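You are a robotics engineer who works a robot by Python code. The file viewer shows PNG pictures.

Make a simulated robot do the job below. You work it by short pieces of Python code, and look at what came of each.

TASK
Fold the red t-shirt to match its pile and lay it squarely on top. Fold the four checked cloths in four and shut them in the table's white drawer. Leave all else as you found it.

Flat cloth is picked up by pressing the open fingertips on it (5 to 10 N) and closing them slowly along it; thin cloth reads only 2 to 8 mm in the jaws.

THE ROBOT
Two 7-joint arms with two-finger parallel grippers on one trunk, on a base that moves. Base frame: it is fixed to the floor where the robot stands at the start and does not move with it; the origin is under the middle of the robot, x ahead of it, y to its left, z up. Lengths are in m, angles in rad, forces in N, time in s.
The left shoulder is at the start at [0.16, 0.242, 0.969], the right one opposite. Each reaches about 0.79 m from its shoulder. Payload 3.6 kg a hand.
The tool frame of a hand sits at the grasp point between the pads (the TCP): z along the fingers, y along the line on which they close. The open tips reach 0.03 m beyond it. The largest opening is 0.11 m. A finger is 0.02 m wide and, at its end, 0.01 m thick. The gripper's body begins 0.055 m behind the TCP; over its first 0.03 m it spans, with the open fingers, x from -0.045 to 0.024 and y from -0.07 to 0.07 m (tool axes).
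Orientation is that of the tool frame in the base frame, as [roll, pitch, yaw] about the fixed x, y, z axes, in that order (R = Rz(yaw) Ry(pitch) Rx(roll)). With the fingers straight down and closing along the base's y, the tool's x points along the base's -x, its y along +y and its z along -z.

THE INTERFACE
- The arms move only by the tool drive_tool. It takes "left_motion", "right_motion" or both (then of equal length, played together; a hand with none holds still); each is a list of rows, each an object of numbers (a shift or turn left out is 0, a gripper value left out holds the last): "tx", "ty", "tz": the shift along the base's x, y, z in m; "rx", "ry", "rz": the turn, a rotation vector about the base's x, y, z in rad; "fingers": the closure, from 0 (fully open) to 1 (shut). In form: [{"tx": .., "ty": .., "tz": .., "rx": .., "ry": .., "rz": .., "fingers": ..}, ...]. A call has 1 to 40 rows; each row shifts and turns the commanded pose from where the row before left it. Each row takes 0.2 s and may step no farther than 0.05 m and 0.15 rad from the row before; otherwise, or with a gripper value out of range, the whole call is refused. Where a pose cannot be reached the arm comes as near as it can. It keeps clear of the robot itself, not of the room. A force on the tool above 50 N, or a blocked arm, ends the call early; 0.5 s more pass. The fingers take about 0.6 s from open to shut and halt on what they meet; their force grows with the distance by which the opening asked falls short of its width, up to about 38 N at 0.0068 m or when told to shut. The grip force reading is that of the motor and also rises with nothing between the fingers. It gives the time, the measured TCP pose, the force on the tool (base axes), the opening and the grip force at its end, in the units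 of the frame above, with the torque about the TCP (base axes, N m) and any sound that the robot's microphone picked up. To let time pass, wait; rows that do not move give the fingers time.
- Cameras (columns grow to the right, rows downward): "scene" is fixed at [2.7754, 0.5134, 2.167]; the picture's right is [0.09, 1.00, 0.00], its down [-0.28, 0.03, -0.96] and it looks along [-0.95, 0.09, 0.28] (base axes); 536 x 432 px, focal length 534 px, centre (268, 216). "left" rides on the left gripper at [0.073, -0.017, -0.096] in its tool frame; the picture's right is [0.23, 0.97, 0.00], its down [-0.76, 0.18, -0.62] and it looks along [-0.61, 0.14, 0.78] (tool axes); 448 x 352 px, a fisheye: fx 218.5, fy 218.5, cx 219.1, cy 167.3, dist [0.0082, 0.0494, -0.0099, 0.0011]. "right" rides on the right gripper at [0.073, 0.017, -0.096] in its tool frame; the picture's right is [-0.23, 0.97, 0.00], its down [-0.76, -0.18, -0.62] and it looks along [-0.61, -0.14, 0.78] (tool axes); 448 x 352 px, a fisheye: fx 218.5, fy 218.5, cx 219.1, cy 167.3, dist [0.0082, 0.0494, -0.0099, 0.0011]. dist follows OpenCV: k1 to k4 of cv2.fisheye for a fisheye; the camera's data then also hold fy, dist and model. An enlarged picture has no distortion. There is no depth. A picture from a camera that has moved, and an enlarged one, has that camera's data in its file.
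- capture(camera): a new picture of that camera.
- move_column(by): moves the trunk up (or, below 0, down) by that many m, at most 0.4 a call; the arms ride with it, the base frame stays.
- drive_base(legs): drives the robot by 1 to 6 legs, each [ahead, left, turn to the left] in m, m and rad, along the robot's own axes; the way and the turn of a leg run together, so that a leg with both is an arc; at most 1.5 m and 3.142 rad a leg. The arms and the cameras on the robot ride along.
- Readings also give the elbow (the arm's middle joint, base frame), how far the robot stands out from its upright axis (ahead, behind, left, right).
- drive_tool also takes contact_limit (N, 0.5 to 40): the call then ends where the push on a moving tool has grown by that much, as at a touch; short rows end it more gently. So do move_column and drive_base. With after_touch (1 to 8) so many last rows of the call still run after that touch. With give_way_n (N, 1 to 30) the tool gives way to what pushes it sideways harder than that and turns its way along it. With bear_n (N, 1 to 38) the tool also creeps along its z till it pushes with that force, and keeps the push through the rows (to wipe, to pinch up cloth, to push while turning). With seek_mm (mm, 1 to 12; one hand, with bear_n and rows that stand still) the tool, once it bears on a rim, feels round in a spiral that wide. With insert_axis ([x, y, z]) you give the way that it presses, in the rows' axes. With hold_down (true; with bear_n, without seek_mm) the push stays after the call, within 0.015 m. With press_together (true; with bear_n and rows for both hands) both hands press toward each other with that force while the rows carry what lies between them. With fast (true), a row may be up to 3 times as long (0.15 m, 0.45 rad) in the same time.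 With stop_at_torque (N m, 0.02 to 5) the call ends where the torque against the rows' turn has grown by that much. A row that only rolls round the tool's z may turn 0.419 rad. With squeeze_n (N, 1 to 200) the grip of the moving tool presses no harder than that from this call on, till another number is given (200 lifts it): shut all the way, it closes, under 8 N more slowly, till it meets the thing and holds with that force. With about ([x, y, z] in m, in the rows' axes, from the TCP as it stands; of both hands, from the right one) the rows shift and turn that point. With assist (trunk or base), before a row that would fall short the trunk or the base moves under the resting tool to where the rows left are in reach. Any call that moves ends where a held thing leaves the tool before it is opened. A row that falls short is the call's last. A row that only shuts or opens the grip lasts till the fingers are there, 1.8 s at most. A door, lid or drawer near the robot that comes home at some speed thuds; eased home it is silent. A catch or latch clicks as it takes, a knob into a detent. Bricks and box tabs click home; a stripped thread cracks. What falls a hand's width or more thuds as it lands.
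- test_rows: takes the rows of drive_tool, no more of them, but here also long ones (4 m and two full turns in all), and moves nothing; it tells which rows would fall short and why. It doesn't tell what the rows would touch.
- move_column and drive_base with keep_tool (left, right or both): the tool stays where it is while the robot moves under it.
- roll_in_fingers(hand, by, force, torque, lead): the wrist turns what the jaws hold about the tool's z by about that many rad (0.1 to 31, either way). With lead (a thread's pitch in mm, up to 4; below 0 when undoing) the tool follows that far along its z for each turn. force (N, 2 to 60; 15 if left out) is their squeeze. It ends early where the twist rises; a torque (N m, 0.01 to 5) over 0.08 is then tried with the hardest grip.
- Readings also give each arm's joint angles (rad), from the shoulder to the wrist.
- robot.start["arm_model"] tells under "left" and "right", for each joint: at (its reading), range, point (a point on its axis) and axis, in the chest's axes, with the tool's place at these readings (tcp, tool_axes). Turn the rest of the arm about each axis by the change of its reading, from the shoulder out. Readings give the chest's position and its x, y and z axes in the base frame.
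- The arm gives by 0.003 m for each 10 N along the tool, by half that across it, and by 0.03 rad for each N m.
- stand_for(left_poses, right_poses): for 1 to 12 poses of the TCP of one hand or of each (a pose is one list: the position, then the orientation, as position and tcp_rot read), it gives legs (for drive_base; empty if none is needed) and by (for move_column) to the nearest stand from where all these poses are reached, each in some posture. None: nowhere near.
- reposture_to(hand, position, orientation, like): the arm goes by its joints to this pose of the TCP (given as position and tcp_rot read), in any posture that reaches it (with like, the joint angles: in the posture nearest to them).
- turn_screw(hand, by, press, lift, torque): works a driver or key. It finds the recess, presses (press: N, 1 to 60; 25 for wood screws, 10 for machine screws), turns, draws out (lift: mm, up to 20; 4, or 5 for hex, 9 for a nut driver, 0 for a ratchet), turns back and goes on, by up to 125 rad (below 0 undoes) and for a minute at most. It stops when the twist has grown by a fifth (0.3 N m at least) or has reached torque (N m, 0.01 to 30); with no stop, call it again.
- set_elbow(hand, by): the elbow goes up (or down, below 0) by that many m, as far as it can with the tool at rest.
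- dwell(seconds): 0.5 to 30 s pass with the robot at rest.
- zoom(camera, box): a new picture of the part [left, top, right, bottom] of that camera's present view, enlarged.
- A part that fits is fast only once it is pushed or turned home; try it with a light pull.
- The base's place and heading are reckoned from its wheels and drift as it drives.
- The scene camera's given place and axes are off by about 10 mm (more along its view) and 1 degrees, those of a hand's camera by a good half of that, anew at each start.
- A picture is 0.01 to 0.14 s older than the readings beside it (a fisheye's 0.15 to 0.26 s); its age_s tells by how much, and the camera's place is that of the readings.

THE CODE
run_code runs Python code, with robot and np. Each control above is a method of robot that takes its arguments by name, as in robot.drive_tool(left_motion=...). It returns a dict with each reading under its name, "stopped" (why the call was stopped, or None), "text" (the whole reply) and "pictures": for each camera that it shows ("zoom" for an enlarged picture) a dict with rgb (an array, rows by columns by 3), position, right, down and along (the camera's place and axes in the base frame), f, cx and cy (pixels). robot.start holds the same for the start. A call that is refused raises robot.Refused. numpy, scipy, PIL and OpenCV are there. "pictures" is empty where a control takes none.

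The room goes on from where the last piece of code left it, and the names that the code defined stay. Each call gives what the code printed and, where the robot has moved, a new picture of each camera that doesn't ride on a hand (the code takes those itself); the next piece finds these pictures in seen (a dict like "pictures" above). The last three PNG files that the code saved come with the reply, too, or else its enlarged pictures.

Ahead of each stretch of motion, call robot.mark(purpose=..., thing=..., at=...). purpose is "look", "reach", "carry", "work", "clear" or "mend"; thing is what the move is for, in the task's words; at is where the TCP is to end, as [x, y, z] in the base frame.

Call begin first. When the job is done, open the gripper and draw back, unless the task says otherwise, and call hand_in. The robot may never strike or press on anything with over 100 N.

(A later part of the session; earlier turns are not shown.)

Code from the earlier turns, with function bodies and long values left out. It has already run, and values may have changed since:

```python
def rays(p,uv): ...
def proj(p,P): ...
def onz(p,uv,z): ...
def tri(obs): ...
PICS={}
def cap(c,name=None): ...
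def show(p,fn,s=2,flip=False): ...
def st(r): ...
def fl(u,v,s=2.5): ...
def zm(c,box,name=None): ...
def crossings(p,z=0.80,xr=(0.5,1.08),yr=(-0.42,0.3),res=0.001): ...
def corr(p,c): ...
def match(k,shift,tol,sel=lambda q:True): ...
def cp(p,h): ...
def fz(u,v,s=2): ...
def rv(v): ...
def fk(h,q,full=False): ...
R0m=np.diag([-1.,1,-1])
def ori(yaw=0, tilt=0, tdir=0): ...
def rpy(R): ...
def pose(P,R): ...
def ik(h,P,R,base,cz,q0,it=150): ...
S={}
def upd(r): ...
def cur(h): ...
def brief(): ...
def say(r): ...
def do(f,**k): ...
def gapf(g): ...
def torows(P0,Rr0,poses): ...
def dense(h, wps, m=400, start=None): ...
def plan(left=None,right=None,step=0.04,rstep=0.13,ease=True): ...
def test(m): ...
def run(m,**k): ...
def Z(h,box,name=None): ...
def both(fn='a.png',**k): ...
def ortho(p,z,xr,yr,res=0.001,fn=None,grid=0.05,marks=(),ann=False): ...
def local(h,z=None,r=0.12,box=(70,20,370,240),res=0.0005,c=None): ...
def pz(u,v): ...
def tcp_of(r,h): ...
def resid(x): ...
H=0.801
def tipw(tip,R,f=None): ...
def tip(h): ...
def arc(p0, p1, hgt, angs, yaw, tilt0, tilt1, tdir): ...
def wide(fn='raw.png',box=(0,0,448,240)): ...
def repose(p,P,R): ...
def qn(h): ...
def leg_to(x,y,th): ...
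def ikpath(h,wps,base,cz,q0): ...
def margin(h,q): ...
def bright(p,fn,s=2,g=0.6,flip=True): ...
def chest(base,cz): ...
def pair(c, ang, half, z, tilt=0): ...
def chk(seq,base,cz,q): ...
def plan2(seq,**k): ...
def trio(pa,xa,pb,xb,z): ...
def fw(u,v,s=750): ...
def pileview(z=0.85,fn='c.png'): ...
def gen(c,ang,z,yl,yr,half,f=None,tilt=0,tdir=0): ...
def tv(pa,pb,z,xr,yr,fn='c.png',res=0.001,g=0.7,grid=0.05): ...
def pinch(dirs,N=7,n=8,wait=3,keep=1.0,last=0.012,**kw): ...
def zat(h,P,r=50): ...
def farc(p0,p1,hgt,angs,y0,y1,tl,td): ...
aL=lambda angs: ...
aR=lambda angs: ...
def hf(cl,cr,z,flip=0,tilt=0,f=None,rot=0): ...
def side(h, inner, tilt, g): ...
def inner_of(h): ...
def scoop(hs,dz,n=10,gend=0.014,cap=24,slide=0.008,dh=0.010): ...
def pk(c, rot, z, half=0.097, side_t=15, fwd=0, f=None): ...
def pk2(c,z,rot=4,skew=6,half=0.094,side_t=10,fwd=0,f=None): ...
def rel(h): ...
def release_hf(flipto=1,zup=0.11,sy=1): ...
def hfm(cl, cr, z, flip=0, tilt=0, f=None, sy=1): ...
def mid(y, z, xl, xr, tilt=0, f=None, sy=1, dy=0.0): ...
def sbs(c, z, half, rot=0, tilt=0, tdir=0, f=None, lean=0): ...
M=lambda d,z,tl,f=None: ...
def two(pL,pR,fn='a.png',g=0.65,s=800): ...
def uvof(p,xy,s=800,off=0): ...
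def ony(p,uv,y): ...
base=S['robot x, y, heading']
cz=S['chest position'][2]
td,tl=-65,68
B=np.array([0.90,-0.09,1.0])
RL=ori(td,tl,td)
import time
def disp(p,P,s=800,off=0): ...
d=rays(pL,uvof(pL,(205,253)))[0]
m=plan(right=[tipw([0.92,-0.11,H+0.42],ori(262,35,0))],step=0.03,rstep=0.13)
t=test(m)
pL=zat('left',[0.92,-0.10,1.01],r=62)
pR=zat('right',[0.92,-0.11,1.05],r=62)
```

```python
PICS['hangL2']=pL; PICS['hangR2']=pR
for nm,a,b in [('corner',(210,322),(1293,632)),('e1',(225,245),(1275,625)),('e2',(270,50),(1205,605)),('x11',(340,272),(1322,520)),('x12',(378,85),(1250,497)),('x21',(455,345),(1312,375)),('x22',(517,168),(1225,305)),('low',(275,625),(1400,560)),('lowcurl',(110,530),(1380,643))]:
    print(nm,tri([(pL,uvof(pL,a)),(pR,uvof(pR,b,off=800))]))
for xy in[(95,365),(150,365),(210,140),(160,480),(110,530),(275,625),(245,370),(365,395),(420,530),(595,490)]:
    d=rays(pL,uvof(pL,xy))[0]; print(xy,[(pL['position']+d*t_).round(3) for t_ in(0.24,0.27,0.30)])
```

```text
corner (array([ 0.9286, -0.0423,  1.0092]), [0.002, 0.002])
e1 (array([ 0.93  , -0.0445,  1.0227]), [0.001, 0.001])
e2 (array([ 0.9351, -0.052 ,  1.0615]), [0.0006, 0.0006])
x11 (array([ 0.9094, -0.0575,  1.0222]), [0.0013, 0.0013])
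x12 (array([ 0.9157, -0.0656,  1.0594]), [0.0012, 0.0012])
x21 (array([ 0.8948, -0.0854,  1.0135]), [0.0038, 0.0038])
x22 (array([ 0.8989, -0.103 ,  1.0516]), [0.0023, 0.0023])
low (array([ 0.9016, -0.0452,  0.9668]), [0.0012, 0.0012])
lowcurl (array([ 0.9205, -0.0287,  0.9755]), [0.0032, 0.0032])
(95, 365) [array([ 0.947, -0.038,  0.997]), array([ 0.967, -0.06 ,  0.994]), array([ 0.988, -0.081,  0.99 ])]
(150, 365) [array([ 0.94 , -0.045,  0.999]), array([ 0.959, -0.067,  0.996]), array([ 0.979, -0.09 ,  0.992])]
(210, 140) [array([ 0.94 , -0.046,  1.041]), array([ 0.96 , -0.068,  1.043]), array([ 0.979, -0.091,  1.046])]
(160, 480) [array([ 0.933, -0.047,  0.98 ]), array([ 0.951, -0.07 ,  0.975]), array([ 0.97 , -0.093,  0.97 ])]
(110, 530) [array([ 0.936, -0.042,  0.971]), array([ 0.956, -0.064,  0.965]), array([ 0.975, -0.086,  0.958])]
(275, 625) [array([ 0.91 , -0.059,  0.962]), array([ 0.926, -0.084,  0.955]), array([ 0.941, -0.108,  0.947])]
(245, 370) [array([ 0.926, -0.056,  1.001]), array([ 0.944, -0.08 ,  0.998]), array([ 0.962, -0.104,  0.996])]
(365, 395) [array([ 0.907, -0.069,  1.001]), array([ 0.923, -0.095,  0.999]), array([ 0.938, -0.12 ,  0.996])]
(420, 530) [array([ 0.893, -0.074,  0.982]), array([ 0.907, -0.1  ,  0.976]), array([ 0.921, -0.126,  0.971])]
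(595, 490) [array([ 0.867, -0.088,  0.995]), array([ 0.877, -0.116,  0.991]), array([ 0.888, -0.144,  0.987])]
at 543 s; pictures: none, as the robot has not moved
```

```python
q={h:S[h+'_joint angles'] for h in('left','right')}
P0,R0=cur('right'); T0=tip('right')
for ang,td,tl in((55,-90,85),(65,-80,85),(45,-100,85)):
    Rz=rv([0,0,np.radians(ang)]); D=T0+Rz@(np.array([0.9286,-0.0423,1.0092])-T0); RL=ori(td,tl,td)
    print(ang,td,tl,D.round(3))
    G=D+[0,0,0.018]
    seq=[(tipw(G-0.06*RL[:,2],RL),tipw(T0,Rz@R0)),(tipw(G+0.03*RL[:,2],RL),tipw(T0,Rz@R0))]
    chk(seq,base,cz,q)
    test(plan(left=[seq[0][0]],right=[seq[0][1]]))
```

```text
55 -90 85 [ 0.87  -0.064  1.009]
   left [(0.0, 0.31), (0.0, 0.53)] [ 1.22  0.41 -0.59  1.55  2.34 -1.29 -0.51]
   right [(0.0, 0.45), (0.0, 0.45)] [ 2.52  0.17 -1.61  0.79 -1.53  1.77 -2.2 ]
9 rows: every row is in reach
65 -80 85 [ 0.863 -0.074  1.009]
   left [(0.0, 0.59), (0.0, 0.77)] [ 1.16  0.44 -0.6   1.74  2.04 -1.05 -0.37]
   right [(0.0, 0.47), (0.0, 0.47)] [ 2.5   0.11 -1.62  0.62 -1.49  1.89 -2.5 ]
10 rows: every row is in reach
45 -100 85 [ 0.879 -0.056  1.009]
   left [(0.0, 0.06), (0.0, 0.27)] [ 1.32  0.35 -0.61  1.31  2.59 -1.56 -0.59]
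   right [(0.0, 0.42), (0.0, 0.42)] [ 2.55  0.19 -1.63  0.89 -1.59  1.71 -1.94]
8 rows: every row is in reach
at 543 s; pictures: scene
```

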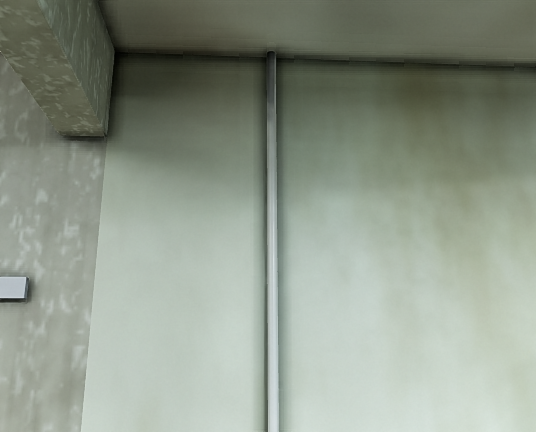

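```python
ang=58; Rz=rv([0,0,np.radians(ang)]); D=T0+Rz@(np.array([0.9286,-0.0423,1.0092])-T0); RL=ori(-90,85,-90); G=D+[0,0,0.018]
m=plan(left=[tipw(G-0.07*RL[:,2]+[-0.008,0,0],RL,gapf(0.035))],right=[tipw(T0,Rz@R0)],rstep=0.11)
run(m); brief(); time.sleep(2.6)
pL=zat('left',D+[0.01,-0.02,0.01],r=62); pR=zat('right',D+[0.01,-0.02,0.03],r=55); two(pL,pR,g=0.55)
print(D,disp(pL,D),disp(pR,D,off=800))
pa,pb=wide()
```

```text
left joints allow a turn about the tool's z of: [3.491, -3.84] | right joints allow a turn about the tool's z of: [5.236, -0.698]
left [0.8608 0.0331 1.0359] z [ 0.01 -1.   -0.08] yaw -89.6 F [1.6, 0.8, 1.5] gap 0.0346 grip 0.2 q [ 1.16  0.6  -0.45  1.58  2.56 -1.47 -0.5 ] el [0.62 0.31 0.91]
right [ 0.911  -0.1239  1.2446] z [ 0.3   0.49 -0.82] yaw -41.8 F [-0.2, -0.7, -0.3] gap 0.0022 grip 37.3 q [ 2.5   0.14 -1.6   0.74 -1.52  1.8  -2.28] el [ 0.64 -0.35  1.25]
t 545.9 base [0.2787, -0.0883, -0.008] chest [0.3797, -0.0926, 1.0669] stopped None
[ 0.86794112 -0.06709554  1.0092    ] [[439.71956951 388.23905455]] [[1146.90300957  417.7958468 ]]
at 547 s; pictures: scene, a.png, raw.png
```

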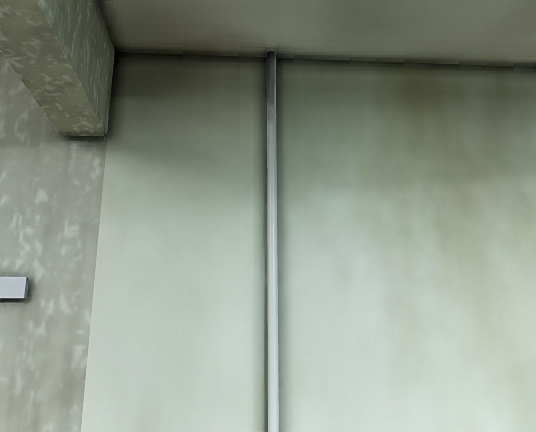

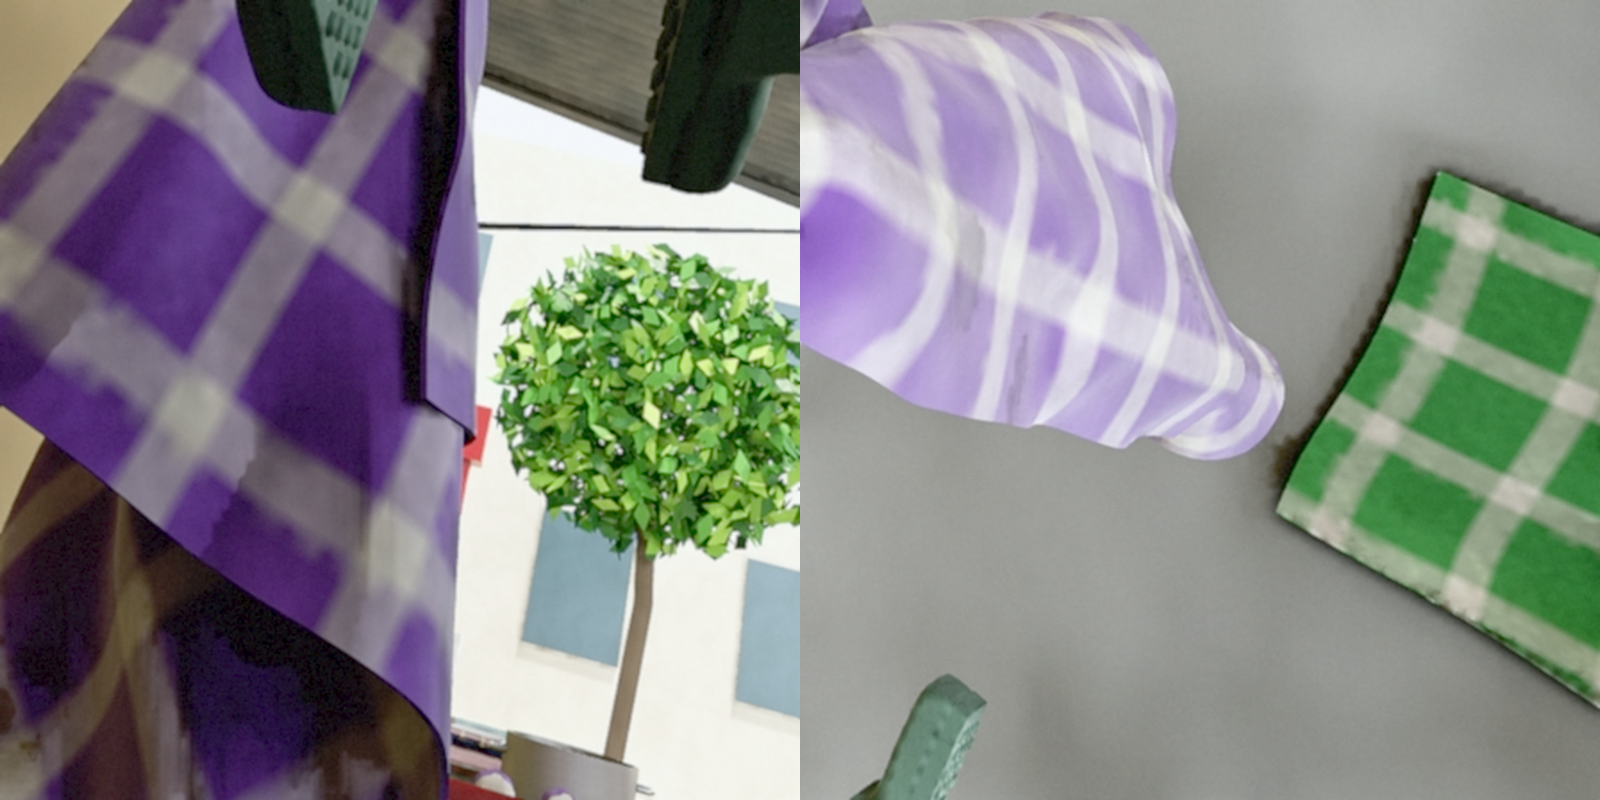

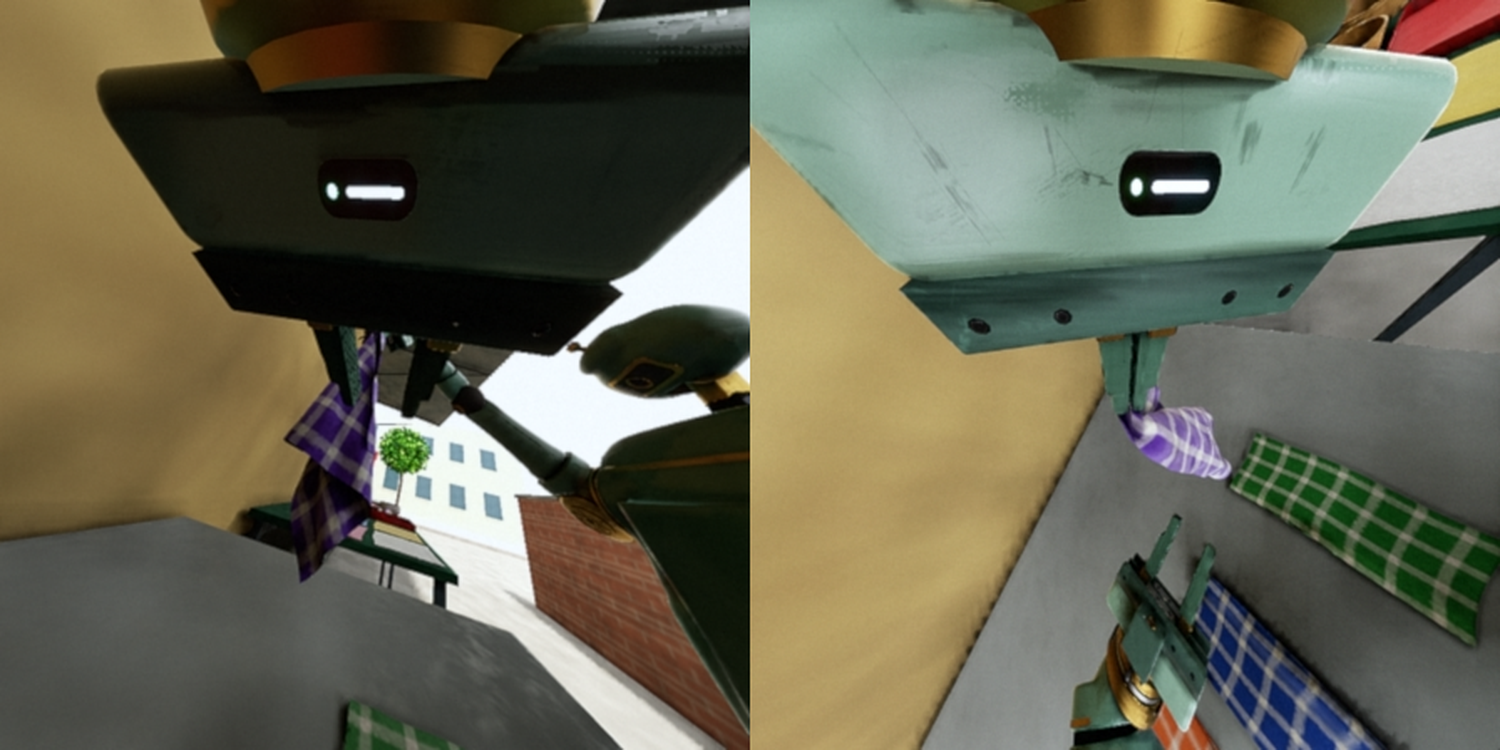

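```python
for nm,a,b in [('corner',(425,398),(1122,449)),('e1',(428,325),(1108,441)),('e2',(460,130),(1045,426))]:
    print(nm,tri([(pL,uvof(pL,a)),(pR,uvof(pR,b,off=800))]))
P,R=cur('left'); g=S['left_finger_gap']/2
mk=np.array([P+R@np.array([sx*0.008,sy*g,0.03]) for sy in(-1,1) for sx in(-1,1)])
print(mk.round(4)); print(disp(pL,mk).round(0)); print(disp(pR,mk,off=800).round(0))
# depth of the layer behind from its check size
pts=[(150,75),(312,205),(195,400),(390,560),(405,50),(15,265)]
d=np.array([rays(pL,uvof(pL,x))[0] for x in pts])
from scipy.optimize import least_squares
E=[(0,1),(1,2),(2,3),(1,4),(0,5),(5,2)]
f=lambda t_:[np.linalg.norm(d[i]*t_[i]-d[j]*t_[j])-0.04 for i,j in E]+[np.linalg.norm(d[0]*t_[0]-d[2]*t_[2])-0.0566,np.linalg.norm(d[1]*t_[1]-d[5]*t_[5])-0.0566,np.linalg.norm(d[1]*t_[1]-d[3]*t_[3])-0.0566]
o=least_squares(f,np.full(6,0.22)); print(o.fun.round(4)); print((pL['position']+d*o.x[:,None]).round(3))
```

```text
corner (array([ 0.8695, -0.0568,  1.0055]), [0.0008, 0.0008])
e1 (array([ 0.8719, -0.0584,  1.0166]), [0.0007, 0.0007])
e2 (array([ 0.8778, -0.0601,  1.0519]), [0.0035, 0.0035])
[[0.8437 0.0024 1.0414]
 [0.8437 0.0038 1.0255]
 [0.8783 0.0027 1.0413]
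 [0.8783 0.004  1.0254]]
[[657.  50.]
 [639. 164.]
 [392.  -1.]
 [357. 106.]]
[[1102.  822.]
 [1113.  801.]
 [ 950.  686.]
 [ 967.  673.]]
[ 0.0002 -0.0003  0.0011 -0.     -0.0001 -0.     -0.0009  0.      0.0001]
[[ 0.93  -0.053  1.046]
 [ 0.894 -0.052  1.029]
 [ 0.909 -0.073  0.999]
 [ 0.87  -0.077  0.984]
 [ 0.889 -0.065  1.067]
 [ 0.946 -0.067  1.012]]
at 547 s; pictures: none, as the robot has not moved
```

```python
RL=ori(-90,85,-90)
m=plan(left=[tipw([0.8635,-0.04,1.024],RL,gapf(0.028)),tipw([0.8635,-0.082,1.021],RL,gapf(0.028))],step=0.017)
run(m); brief(); time.sleep(1)
pL=zat('left',[0.872,-0.07,1.015],r=62); pR=zat('right',[0.875,-0.07,1.03],r=45); two(pL,pR,g=0.5)
```

```text
left joints allow a turn about the tool's z of: [3.316, -4.014]
left [ 0.8629 -0.0522  1.0234] z [-0.   -1.   -0.09] yaw -90.2 F [1.9, 0.7, 1.3] gap 0.0275 grip 0.1 q [ 1.18  0.44 -0.55  1.59  2.35 -1.33 -0.49] el [0.64 0.26 0.9 ]
right [ 0.9112 -0.1241  1.2448] z [ 0.31  0.49 -0.82] yaw -42.0 F [0.0, -0.7, -0.4] gap 0.0022 grip 38.0 q [ 2.5   0.14 -1.6   0.74 -1.52  1.8  -2.28] el [ 0.64 -0.35  1.25]
t 548.7 base [0.2787, -0.0883, -0.008] chest [0.3797, -0.0926, 1.0669] stopped None
at 550 s; pictures: scene, a.png
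```

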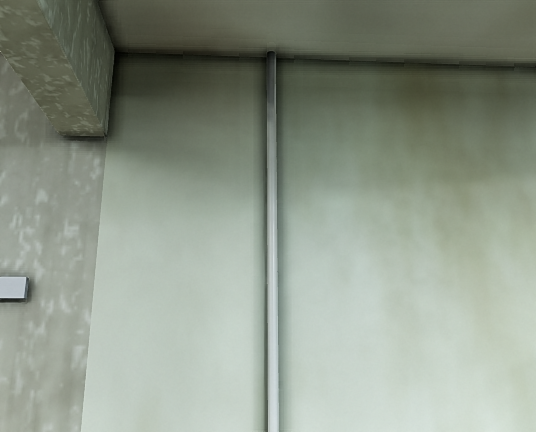

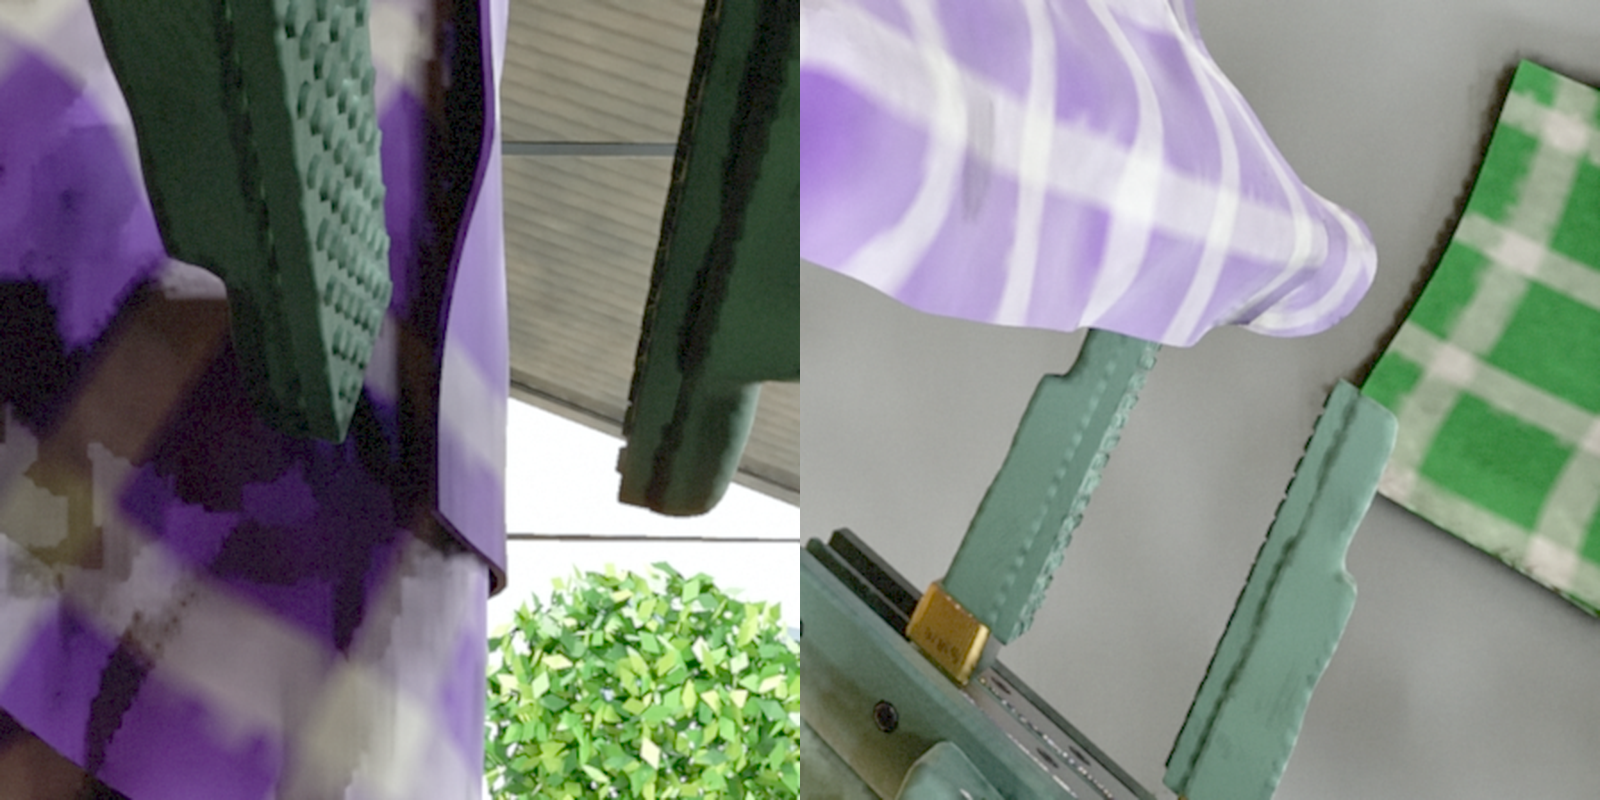

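```python
for nm,a,b in [('corner',(437,512),(1188,347)),('e1',(440,420),(1173,345)),('neartip_low',(620,500),(1360,390)),('neartip_up',(660,330),(1340,380))]:
    print(nm,tri([(pL,uvof(pL,a)),(pR,uvof(pR,b,off=800))]))
P,R=cur('left'); g=S['left_finger_gap']/2
mk=np.array([P+R@np.array([sx*0.008,sy*g,0.03]) for sy in(-1,1) for sx in(-1,1)])
print(mk.round(4)); print(disp(pL,mk).round(0)); print(disp(pR,mk,off=800).round(0))
```

```text
corner (array([ 0.866 , -0.0682,  1.0011]), [0.001, 0.001])
e1 (array([ 0.8679, -0.0681,  1.0101]), [0.001, 0.001])
neartip_low (array([ 0.8431, -0.0805,  1.0106]), [0.0053, 0.0053])
neartip_up (array([ 0.8442, -0.0824,  1.032 ]), [0.003, 0.003])
[[ 0.849  -0.0828  1.0285]
 [ 0.849  -0.0813  1.0126]
 [ 0.8765 -0.0829  1.0286]
 [ 0.8765 -0.0814  1.0126]]
[[639. 355.]
 [617. 482.]
 [401. 310.]
 [364. 430.]]
[[1297.  348.]
 [1299.  349.]
 [1153.  259.]
 [1161.  264.]]
at 550 s; pictures: none, as the robot has not moved
```

```python
rows=[dict(tx=-0.002,ty=-0.004,tz=-0.002,fingers=gapf(0.026)),dict(tx=-0.002,ty=-0.005,tz=-0.002,fingers=gapf(0.022)),dict(tx=0.001,ty=-0.003,fingers=gapf(0.016)),dict(tx=0.001,fingers=gapf(0.008)),dict(fingers=1.0),dict(fingers=1.0)]
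do('drive_tool',left_motion=rows); brief(); time.sleep(1)
pL=zat('left',[0.865,-0.08,1.015],r=62); pR=zat('right',[0.865,-0.08,1.03],r=45); two(pL,pR,g=0.5)
```

```text
left joints allow a turn about the tool's z of: [3.142, -4.014]
left [ 0.861  -0.0634  1.02  ] z [-0.   -1.   -0.09] yaw -90.3 F [1.9, 0.9, 1.6] gap 0.0018 grip 38.2 q [ 1.18  0.42 -0.56  1.59  2.32 -1.31 -0.49] el [0.64 0.26 0.9 ]
right [ 0.9112 -0.1242  1.2448] z [ 0.31  0.49 -0.82] yaw -42.0 F [-0.1, -0.5, -0.2] gap 0.0022 grip 38.0 q [ 2.5   0.14 -1.6   0.74 -1.52  1.8  -2.28] el [ 0.64 -0.35  1.25]
t 551.1 base [0.2787, -0.0883, -0.008] chest [0.3798, -0.0926, 1.0669] stopped None
at 552 s; pictures: scene, a.png
```

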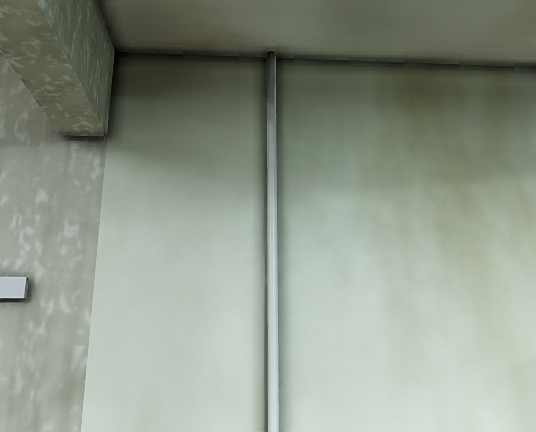

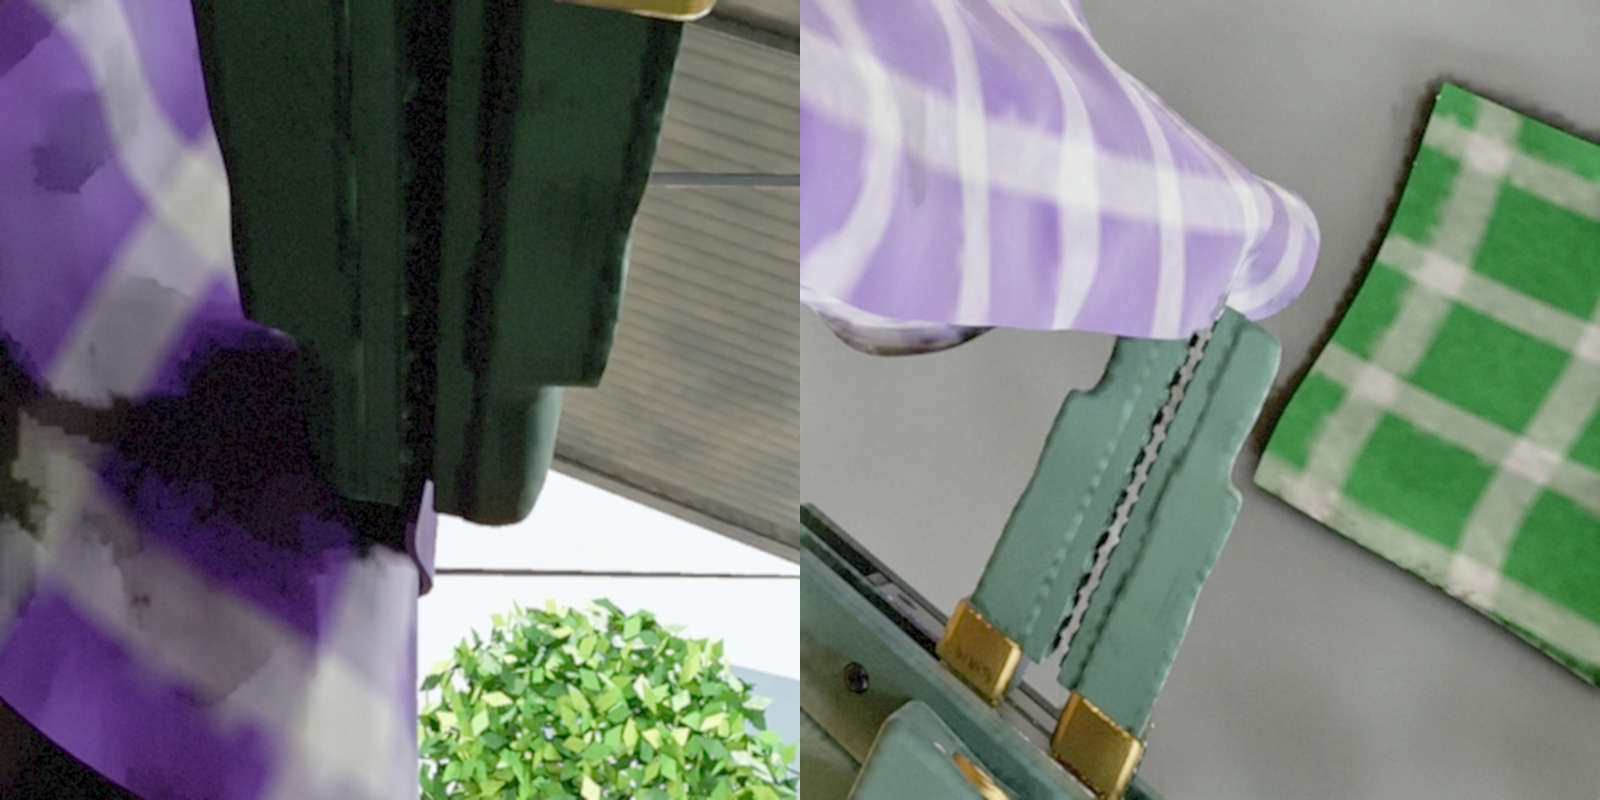

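```python
q={h:S[h+'_joint angles'] for h in('left','right')}; base=S['robot x, y, heading']; cz=S['chest position'][2]
print(tip('left'),tip('right'),np.linalg.norm(tip('left')-tip('right')))
def pr(c,z,half=0.106,fwd=0,leanL=25,leanR=0,yl=-90,yr=-90,fl=None,fr=None):
    T=ori(0,fwd,0)@R0m.T
    return (tipw([c[0],c[1]+half,z],T@ori(yl,leanL,-90),fl),tipw([c[0],c[1]-half,z],T@ori(yr,leanR,90),fr))
bx,by=base[0],base[1]
for lean in(15,30):
  for a0,f0 in((0.40,25),(0.44,25),(0.40,10)):
    print(lean,a0,f0)
    seq=[(tipw([0.81,-0.02,1.06],ori(-90,60,-80)),tipw([0.83,-0.15,1.20],ori(-65,30,30))),pr((bx+a0,by),H+0.34,fwd=f0,leanL=lean),pr((bx+a0,by),H+0.26,fwd=f0*0.6,leanL=lean),pr((bx+a0+0.1,by),H+0.13,fwd=0,leanL=lean),pr((bx+a0+0.2,by),H+0.03,fwd=-5,leanL=lean),pr((bx+a0+0.26,by),H+0.012,fwd=-5,leanL=lean)]
    chk(seq,base,cz,q); t=test(plan2(seq,step=0.045,rstep=0.14))
```

```text
[ 0.8608683  -0.09326784  1.01719026] [ 0.9203526  -0.10955538  1.2202691 ] 0.21223731824113762
15 0.4 25
   left [(0.0, 0.59), (0.0, 0.16), (0.0, 0.24), (0.0, 0.49), (0.0, 0.69), (0.0, 0.67)] [ 1.6   0.27 -1.12  0.93  2.08 -2.01 -0.29]
   right [(0.0, 0.28), (0.0, 0.09), (0.0, 0.28), (0.0, 0.63), (0.0, 0.58), (0.0, 0.49)] [ 1.97  0.09 -2.02  0.77 -1.64  1.71 -1.49]
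21 rows: every row is in reach
15 0.44 25
   left [(0.0, 0.59), (0.0, 0.24), (0.0, 0.3), (0.0, 0.5), (0.0, 0.72), (0.0, 0.25)] [ 1.73 -0.   -1.09  0.28  1.98 -1.94 -0.66]
   right [(0.0, 0.28), (0.0, 0.13), (0.0, 0.31), (0.0, 0.66), (0.0, 0.56), (0.012, 0.16)] [ 1.85 -0.15 -2.08  0.19 -1.64  1.86 -1.85]
21 rows: right hand would fall short: row 21 (row 21: the arm is stretched; short by 0.016 m and 0.0 rad; the last pose is in reach with the trunk moved by -0.05 m; with assist the robot looks for a place from which the rows are in reach)
15 0.4 10
   left [(0.0, 0.59), (0.01, 0.02), (0.0, 0.15), (0.0, 0.49), (0.0, 0.58), (0.0, 0.57)] [ 1.76  0.31 -1.51  0.93  2.29 -1.76 -0.41]
   right [(0.0, 0.28), (0.0, 0.15), (0.0, 0.31), (0.0, 0.63), (0.0, 0.58), (0.0, 0.49)] [ 1.97  0.09 -2.03  0.77 -1.64  1.71 -1.49]
21 rows: left hand would fall short: row 10 (row 10: joint 5 at its end (1 is at the shoulder); short by 0.003 m and 0.052 rad; another posture of the arm reaches the last pose; with assist the robot looks for a place from which the rows are in reach)
30 0.4 25
   left [(0.0, 0.59), (0.0, 0.28), (0.0, 0.19), (0.0, 0.55), (0.0, 0.68), (0.0, 0.72)] [ 1.51  0.36 -1.01  0.97  2.15 -1.86 -0.44]
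   right [(0.0, 0.28), (0.0, 0.09), (0.0, 0.28), (0.0, 0.63), (0.0, 0.58), (0.0, 0.49)] [ 1.97  0.09 -2.02  0.77 -1.64  1.71 -1.49]
20 rows: every row is in reach
30 0.44 25
   left [(0.0, 0.59), (0.0, 0.35), (0.0, 0.32), (0.0, 0.56), (0.0, 0.68), (0.0, 0.42)] [ 1.64  0.15 -0.98  0.46  2.11 -1.89 -0.7 ]
   right [(0.0, 0.28), (0.0, 0.13), (0.0, 0.31), (0.0, 0.66), (0.0, 0.56), (0.012, 0.16)] [ 1.85 -0.15 -2.08  0.19 -1.64  1.86 -1.85]
19 rows: right hand would fall short: row 19 (row 19: the arm is stretched; short by 0.017 m and 0.0 rad; the last pose is in reach with the trunk moved by -0.05 m; with assist the robot looks for a place from which the rows are in reach)
30 0.4 10
   left [(0.0, 0.59), (0.0, 0.08), (0.0, 0.24), (0.0, 0.55), (0.0, 0.68), (0.0, 0.73)] [ 1.5   0.36 -0.99  0.97  2.14 -1.87 -0.44]
   right [(0.0, 0.28), (0.0, 0.15), (0.0, 0.31), (0.0, 0.63), (0.0, 0.58), (0.0, 0.49)] [ 1.97  0.09 -2.03  0.77 -1.64  1.71 -1.49]
20 rows: every row is in reach
at 552 s; pictures: scene
```

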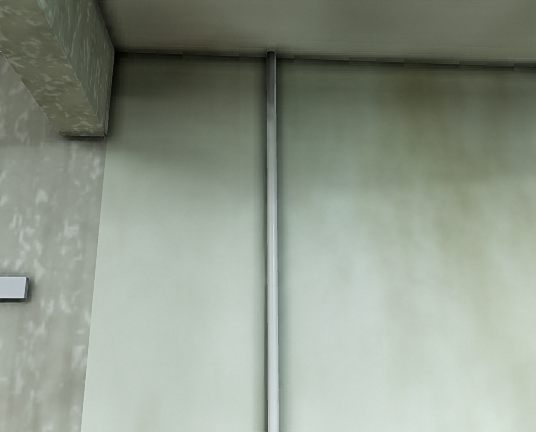

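```python
robot.mark(purpose='work',thing='purple checked cloth, spread between both hands',at=[bx+0.41,by,H+0.37])
seq=[(tipw([0.81,-0.015,H+0.28],ori(-90,60,-80)),tipw([0.835,-0.16,H+0.415],ori(-65,30,30))),pr((bx+0.42,by),H+0.345,fwd=25,leanL=22,half=0.104)]
m=plan2(seq,step=0.025,rstep=0.09); t=test(m)
if 'every row' in t['text']: run(m); brief()
time.sleep(2.6); pa,pb=wide()
print(np.linalg.norm(tip('left')-tip('right')))
```

```text
15 rows: every row is in reach
left joints allow a turn about the tool's z of: [4.014, -2.967] | right joints allow a turn about the tool's z of: [4.189, -2.094]
left [0.6874 0.0266 1.1714] z [ 0.39 -0.38 -0.84] yaw -90.1 F [1.5, 0.0, 0.7] gap 0.0018 grip 37.5 q [ 2.3   0.76 -1.02  2.11  2.62 -2.04  0.56] el [0.61 0.34 1.18]
right [ 0.6855 -0.1928  1.1733] z [ 0.42  0.   -0.91] yaw -89.3 F [0.7, -0.4, -0.2] gap 0.0021 grip 38.3 q [ 2.73  0.55 -1.5   1.97 -1.8   2.08 -0.83] el [ 0.57 -0.47  1.28]
t 555.0 base [0.2787, -0.0883, -0.008] chest [0.3798, -0.0926, 1.0666] stopped None
0.2080837453407683
at 558 s; pictures: scene, raw.png
```

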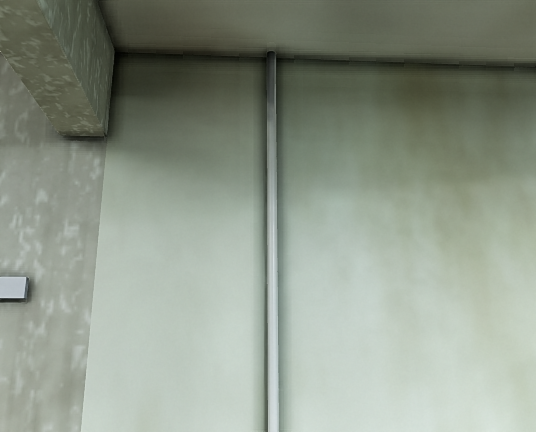

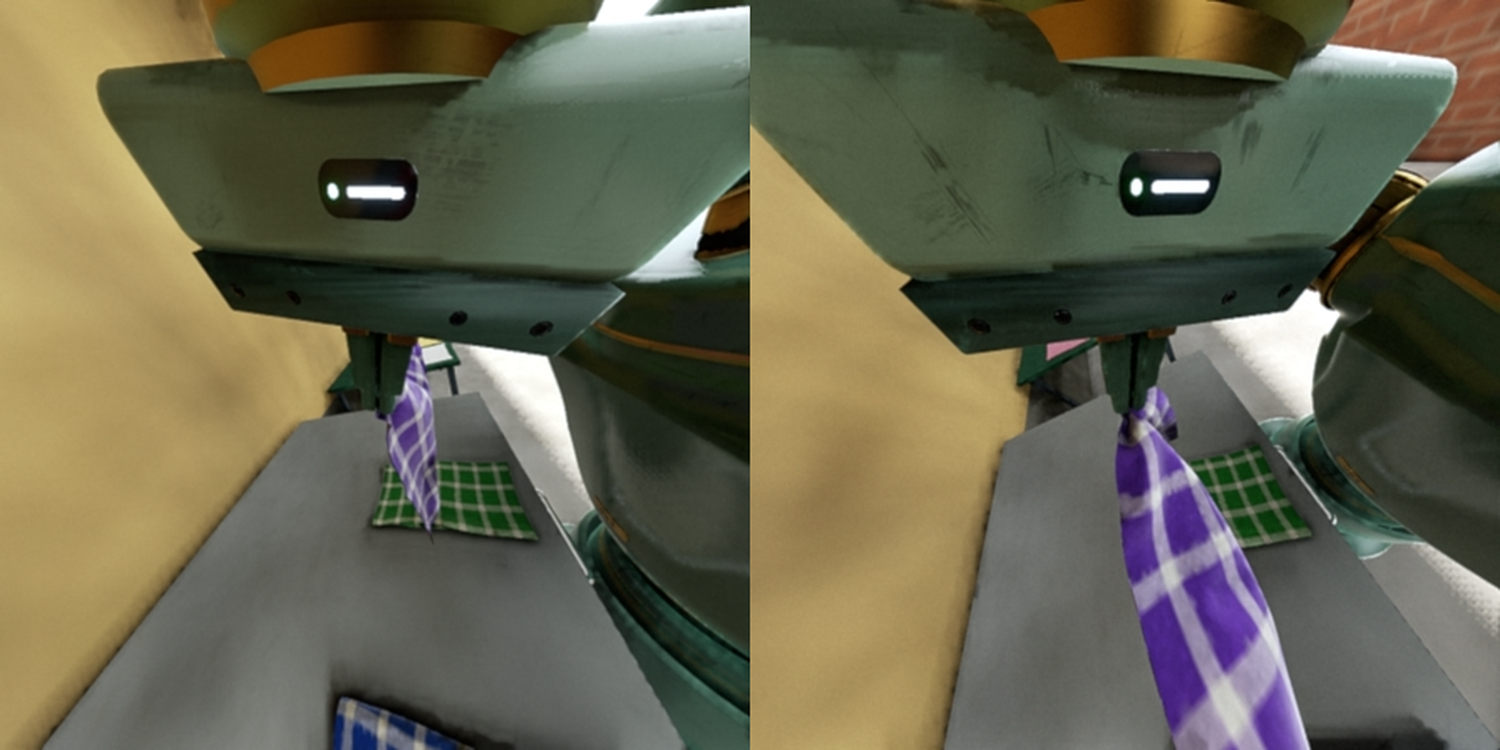

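```python
robot.mark(purpose='carry',thing='purple checked cloth, to the free part of the table',at=[0.60,0.70,H+0.37])
do('drive_base',legs=[leg_to(0.19,0.70,0.0)]); brief(); time.sleep(2)
pa,pb=wide()
tv(pa,pb,H,(0.45,1.0),(0.3,1.1),'c.png',res=0.0012)
```

```text
left [0.5976 0.8162 1.171 ] z [ 0.4  -0.37 -0.84] yaw -89.1 F [1.4, 0.0, 0.1] gap 0.0018 grip 38.0 q [ 2.29  0.77 -1.02  2.12  2.62 -2.04  0.56] el [0.52 1.13 1.18]
right [0.6004 0.5968 1.1735] z [ 0.42  0.01 -0.91] yaw -88.4 F [0.6, -0.4, 0.0] gap 0.0021 grip 37.9 q [ 2.73  0.54 -1.5   1.97 -1.8   2.08 -0.83] el [0.49 0.31 1.28]
t 562.8 base [0.1883, 0.6897, 0.009] chest [0.2927, 0.6908, 1.0665] stopped None
at 564 s; pictures: scene, raw.png, c.png
```

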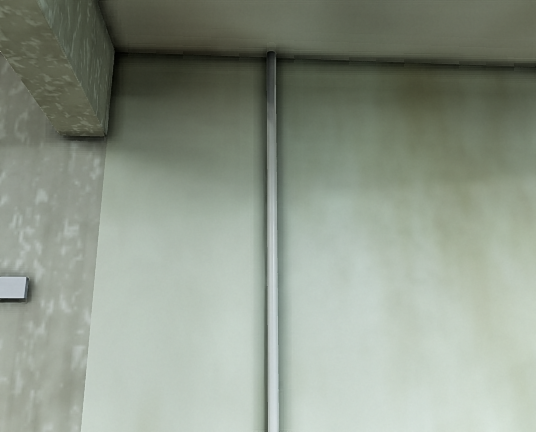

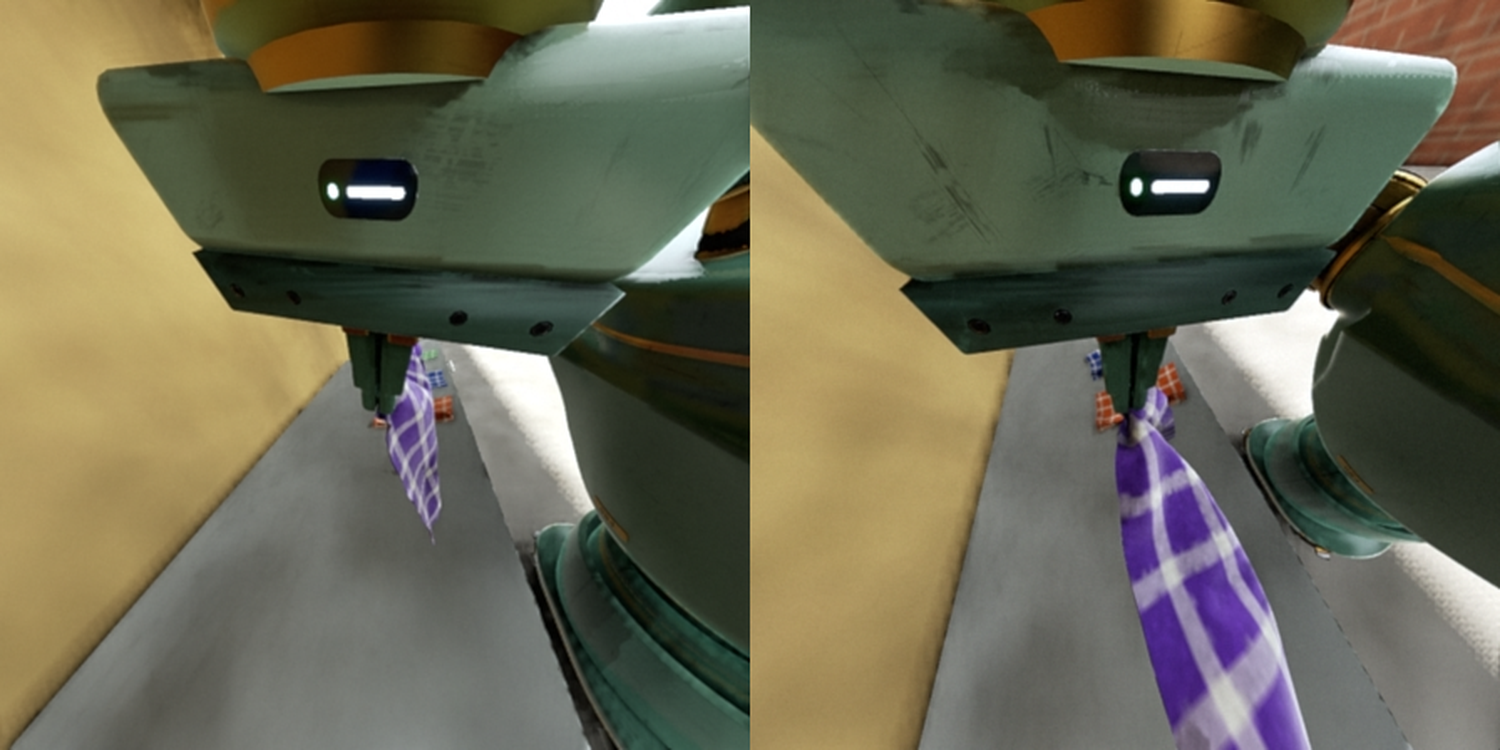

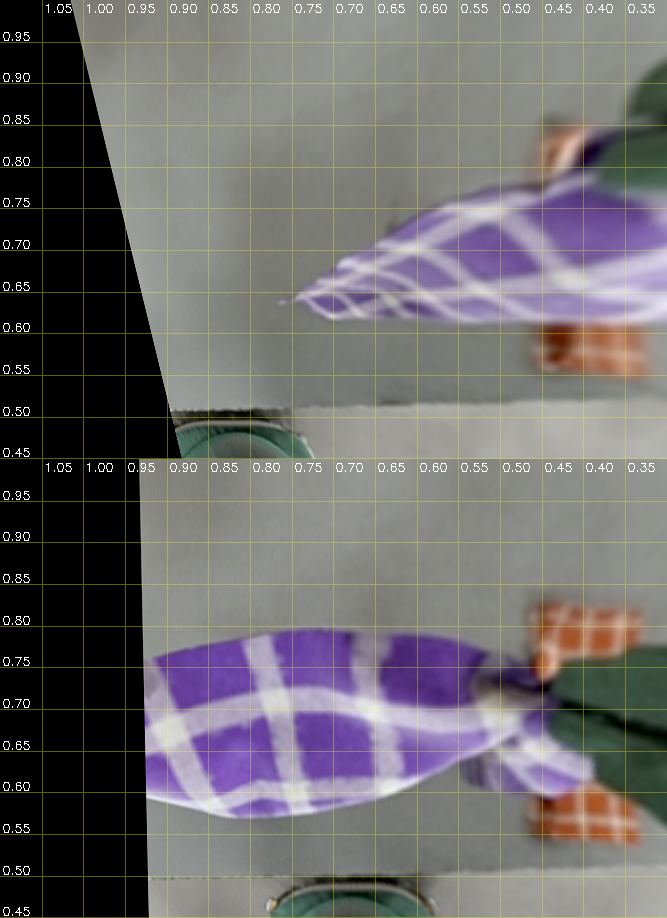

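```python
robot.mark(purpose='work',thing='purple checked cloth, lay it out flat',at=[0.85,0.70,H+0.04])
yc=0.70; x0=0.58
def pl(d,z,fwd,dzr,dxr,half=0.109,lean=20,fl=None,fr=None):
    a,b=pr((x0+d,yc),H+z,half=half,fwd=fwd,leanL=lean,fl=fl,fr=fr)
    return a,(b[0]+[dxr,0,dzr],b[1],b[2])
seq=[pl(0.004,0.30,22,-0.02,0,0.108),pl(0.03,0.255,15,-0.025,0),pl(0.085,0.20,8,-0.025,-0.003),pl(0.155,0.135,0,-0.022,-0.008),pl(0.215,0.072,-4,-0.016,-0.016),pl(0.26,0.03,-5,-0.008,-0.026),pl(0.28,0.012,-5,-0.003,-0.03)]
m=plan2(seq,step=0.025,rstep=0.09); t=test(m)
if 'every row' in t['text']: run(m); brief()
time.sleep(1); pa,pb=wide()
tv(pa,pb,H,(0.5,0.95),(0.45,0.95),'c.png',res=0.0007)
```

```text
21 rows: every row is in reach
left joints allow a turn about the tool's z of: [2.618, -3.665] | right joints allow a turn about the tool's z of: [4.712, -1.571]
left [0.8622 0.8186 0.8413] z [-0.08 -0.34 -0.94] yaw -90.1 F [0.0, -0.1, 2.7] gap 0.0018 grip 37.9 q [ 1.6   0.27 -1.12  0.85  2.11 -1.94 -0.42] el [0.61 0.99 1.  ]
right [0.8322 0.5905 0.84  ] z [-0.09 -0.   -1.  ] yaw -90.0 F [0.2, -0.5, 0.8] gap 0.0022 grip 37.8 q [ 1.93  0.21 -1.87  1.   -1.82  1.74 -1.35] el [0.62 0.41 1.08]
t 569.2 base [0.1883, 0.6895, 0.009] chest [0.2927, 0.6903, 1.0665] stopped None
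at 569 s; pictures: scene, raw.png, c.png
```

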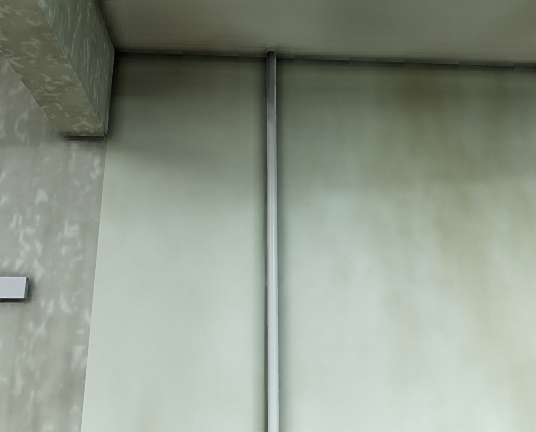

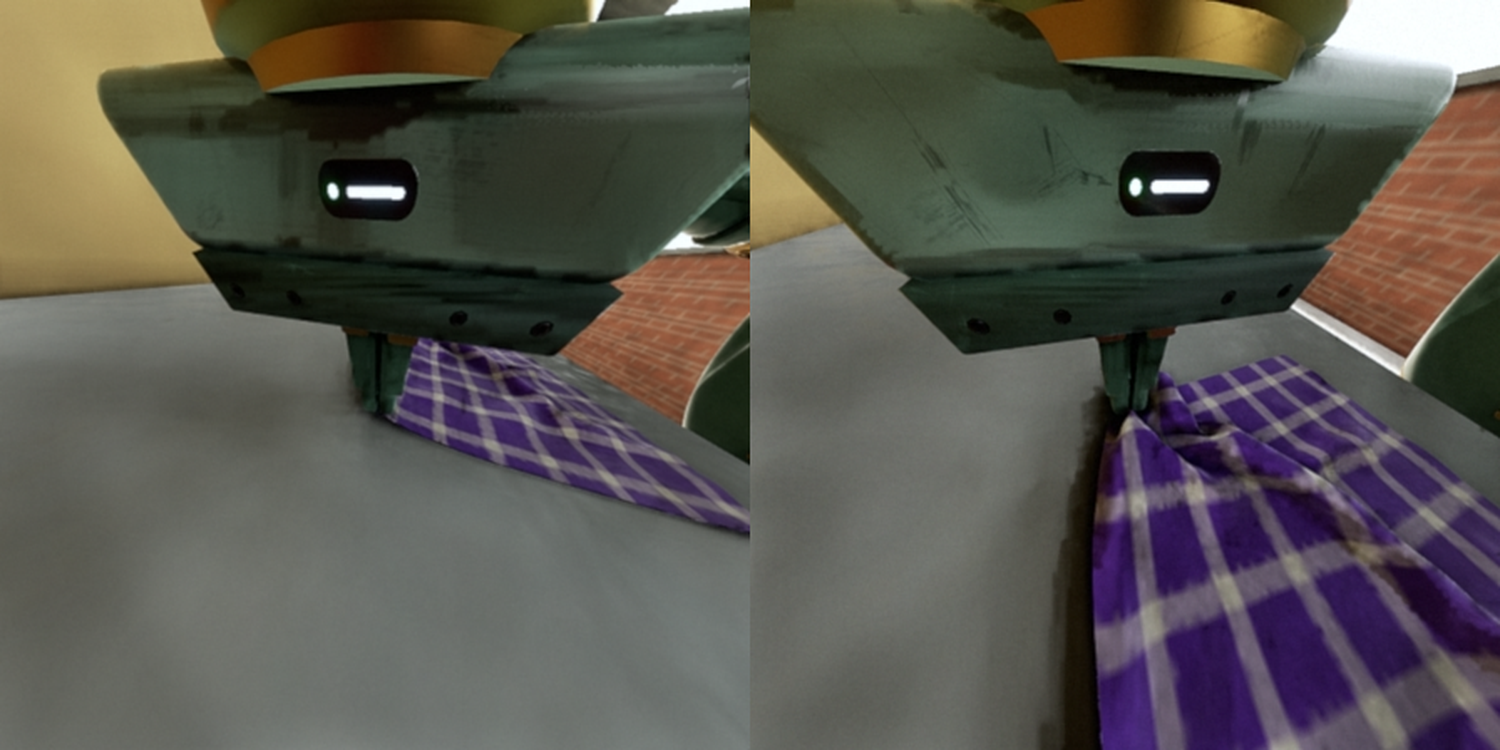

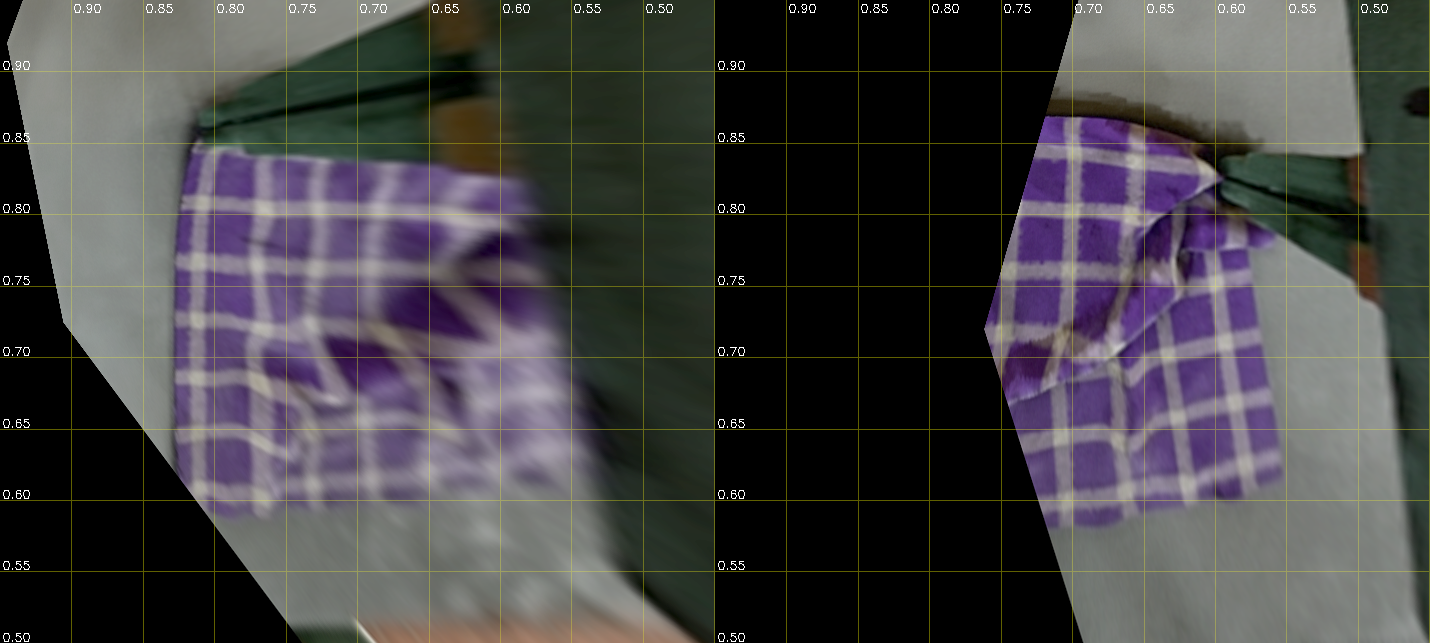

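```python
brief()
pa,pb=both('a.png',r=0.11,res=0.00035,c=None)
```

```text
left [0.8622 0.8186 0.8413] z [-0.08 -0.34 -0.94] yaw -90.1 F [0.0, -0.1, 2.7] gap 0.0018 grip 37.9 q [ 1.6   0.27 -1.12  0.85  2.11 -1.94 -0.42] el [0.61 0.99 1.  ]
right [0.8322 0.5905 0.84  ] z [-0.09 -0.   -1.  ] yaw -90.0 F [0.2, -0.5, 0.8] gap 0.0022 grip 37.8 q [ 1.93  0.21 -1.87  1.   -1.82  1.74 -1.35] el [0.62 0.41 1.08]
t 569.2 base [0.1883, 0.6895, 0.009] chest [0.2927, 0.6903, 1.0665] stopped None
at 569 s; pictures: a.png, raw.png
```

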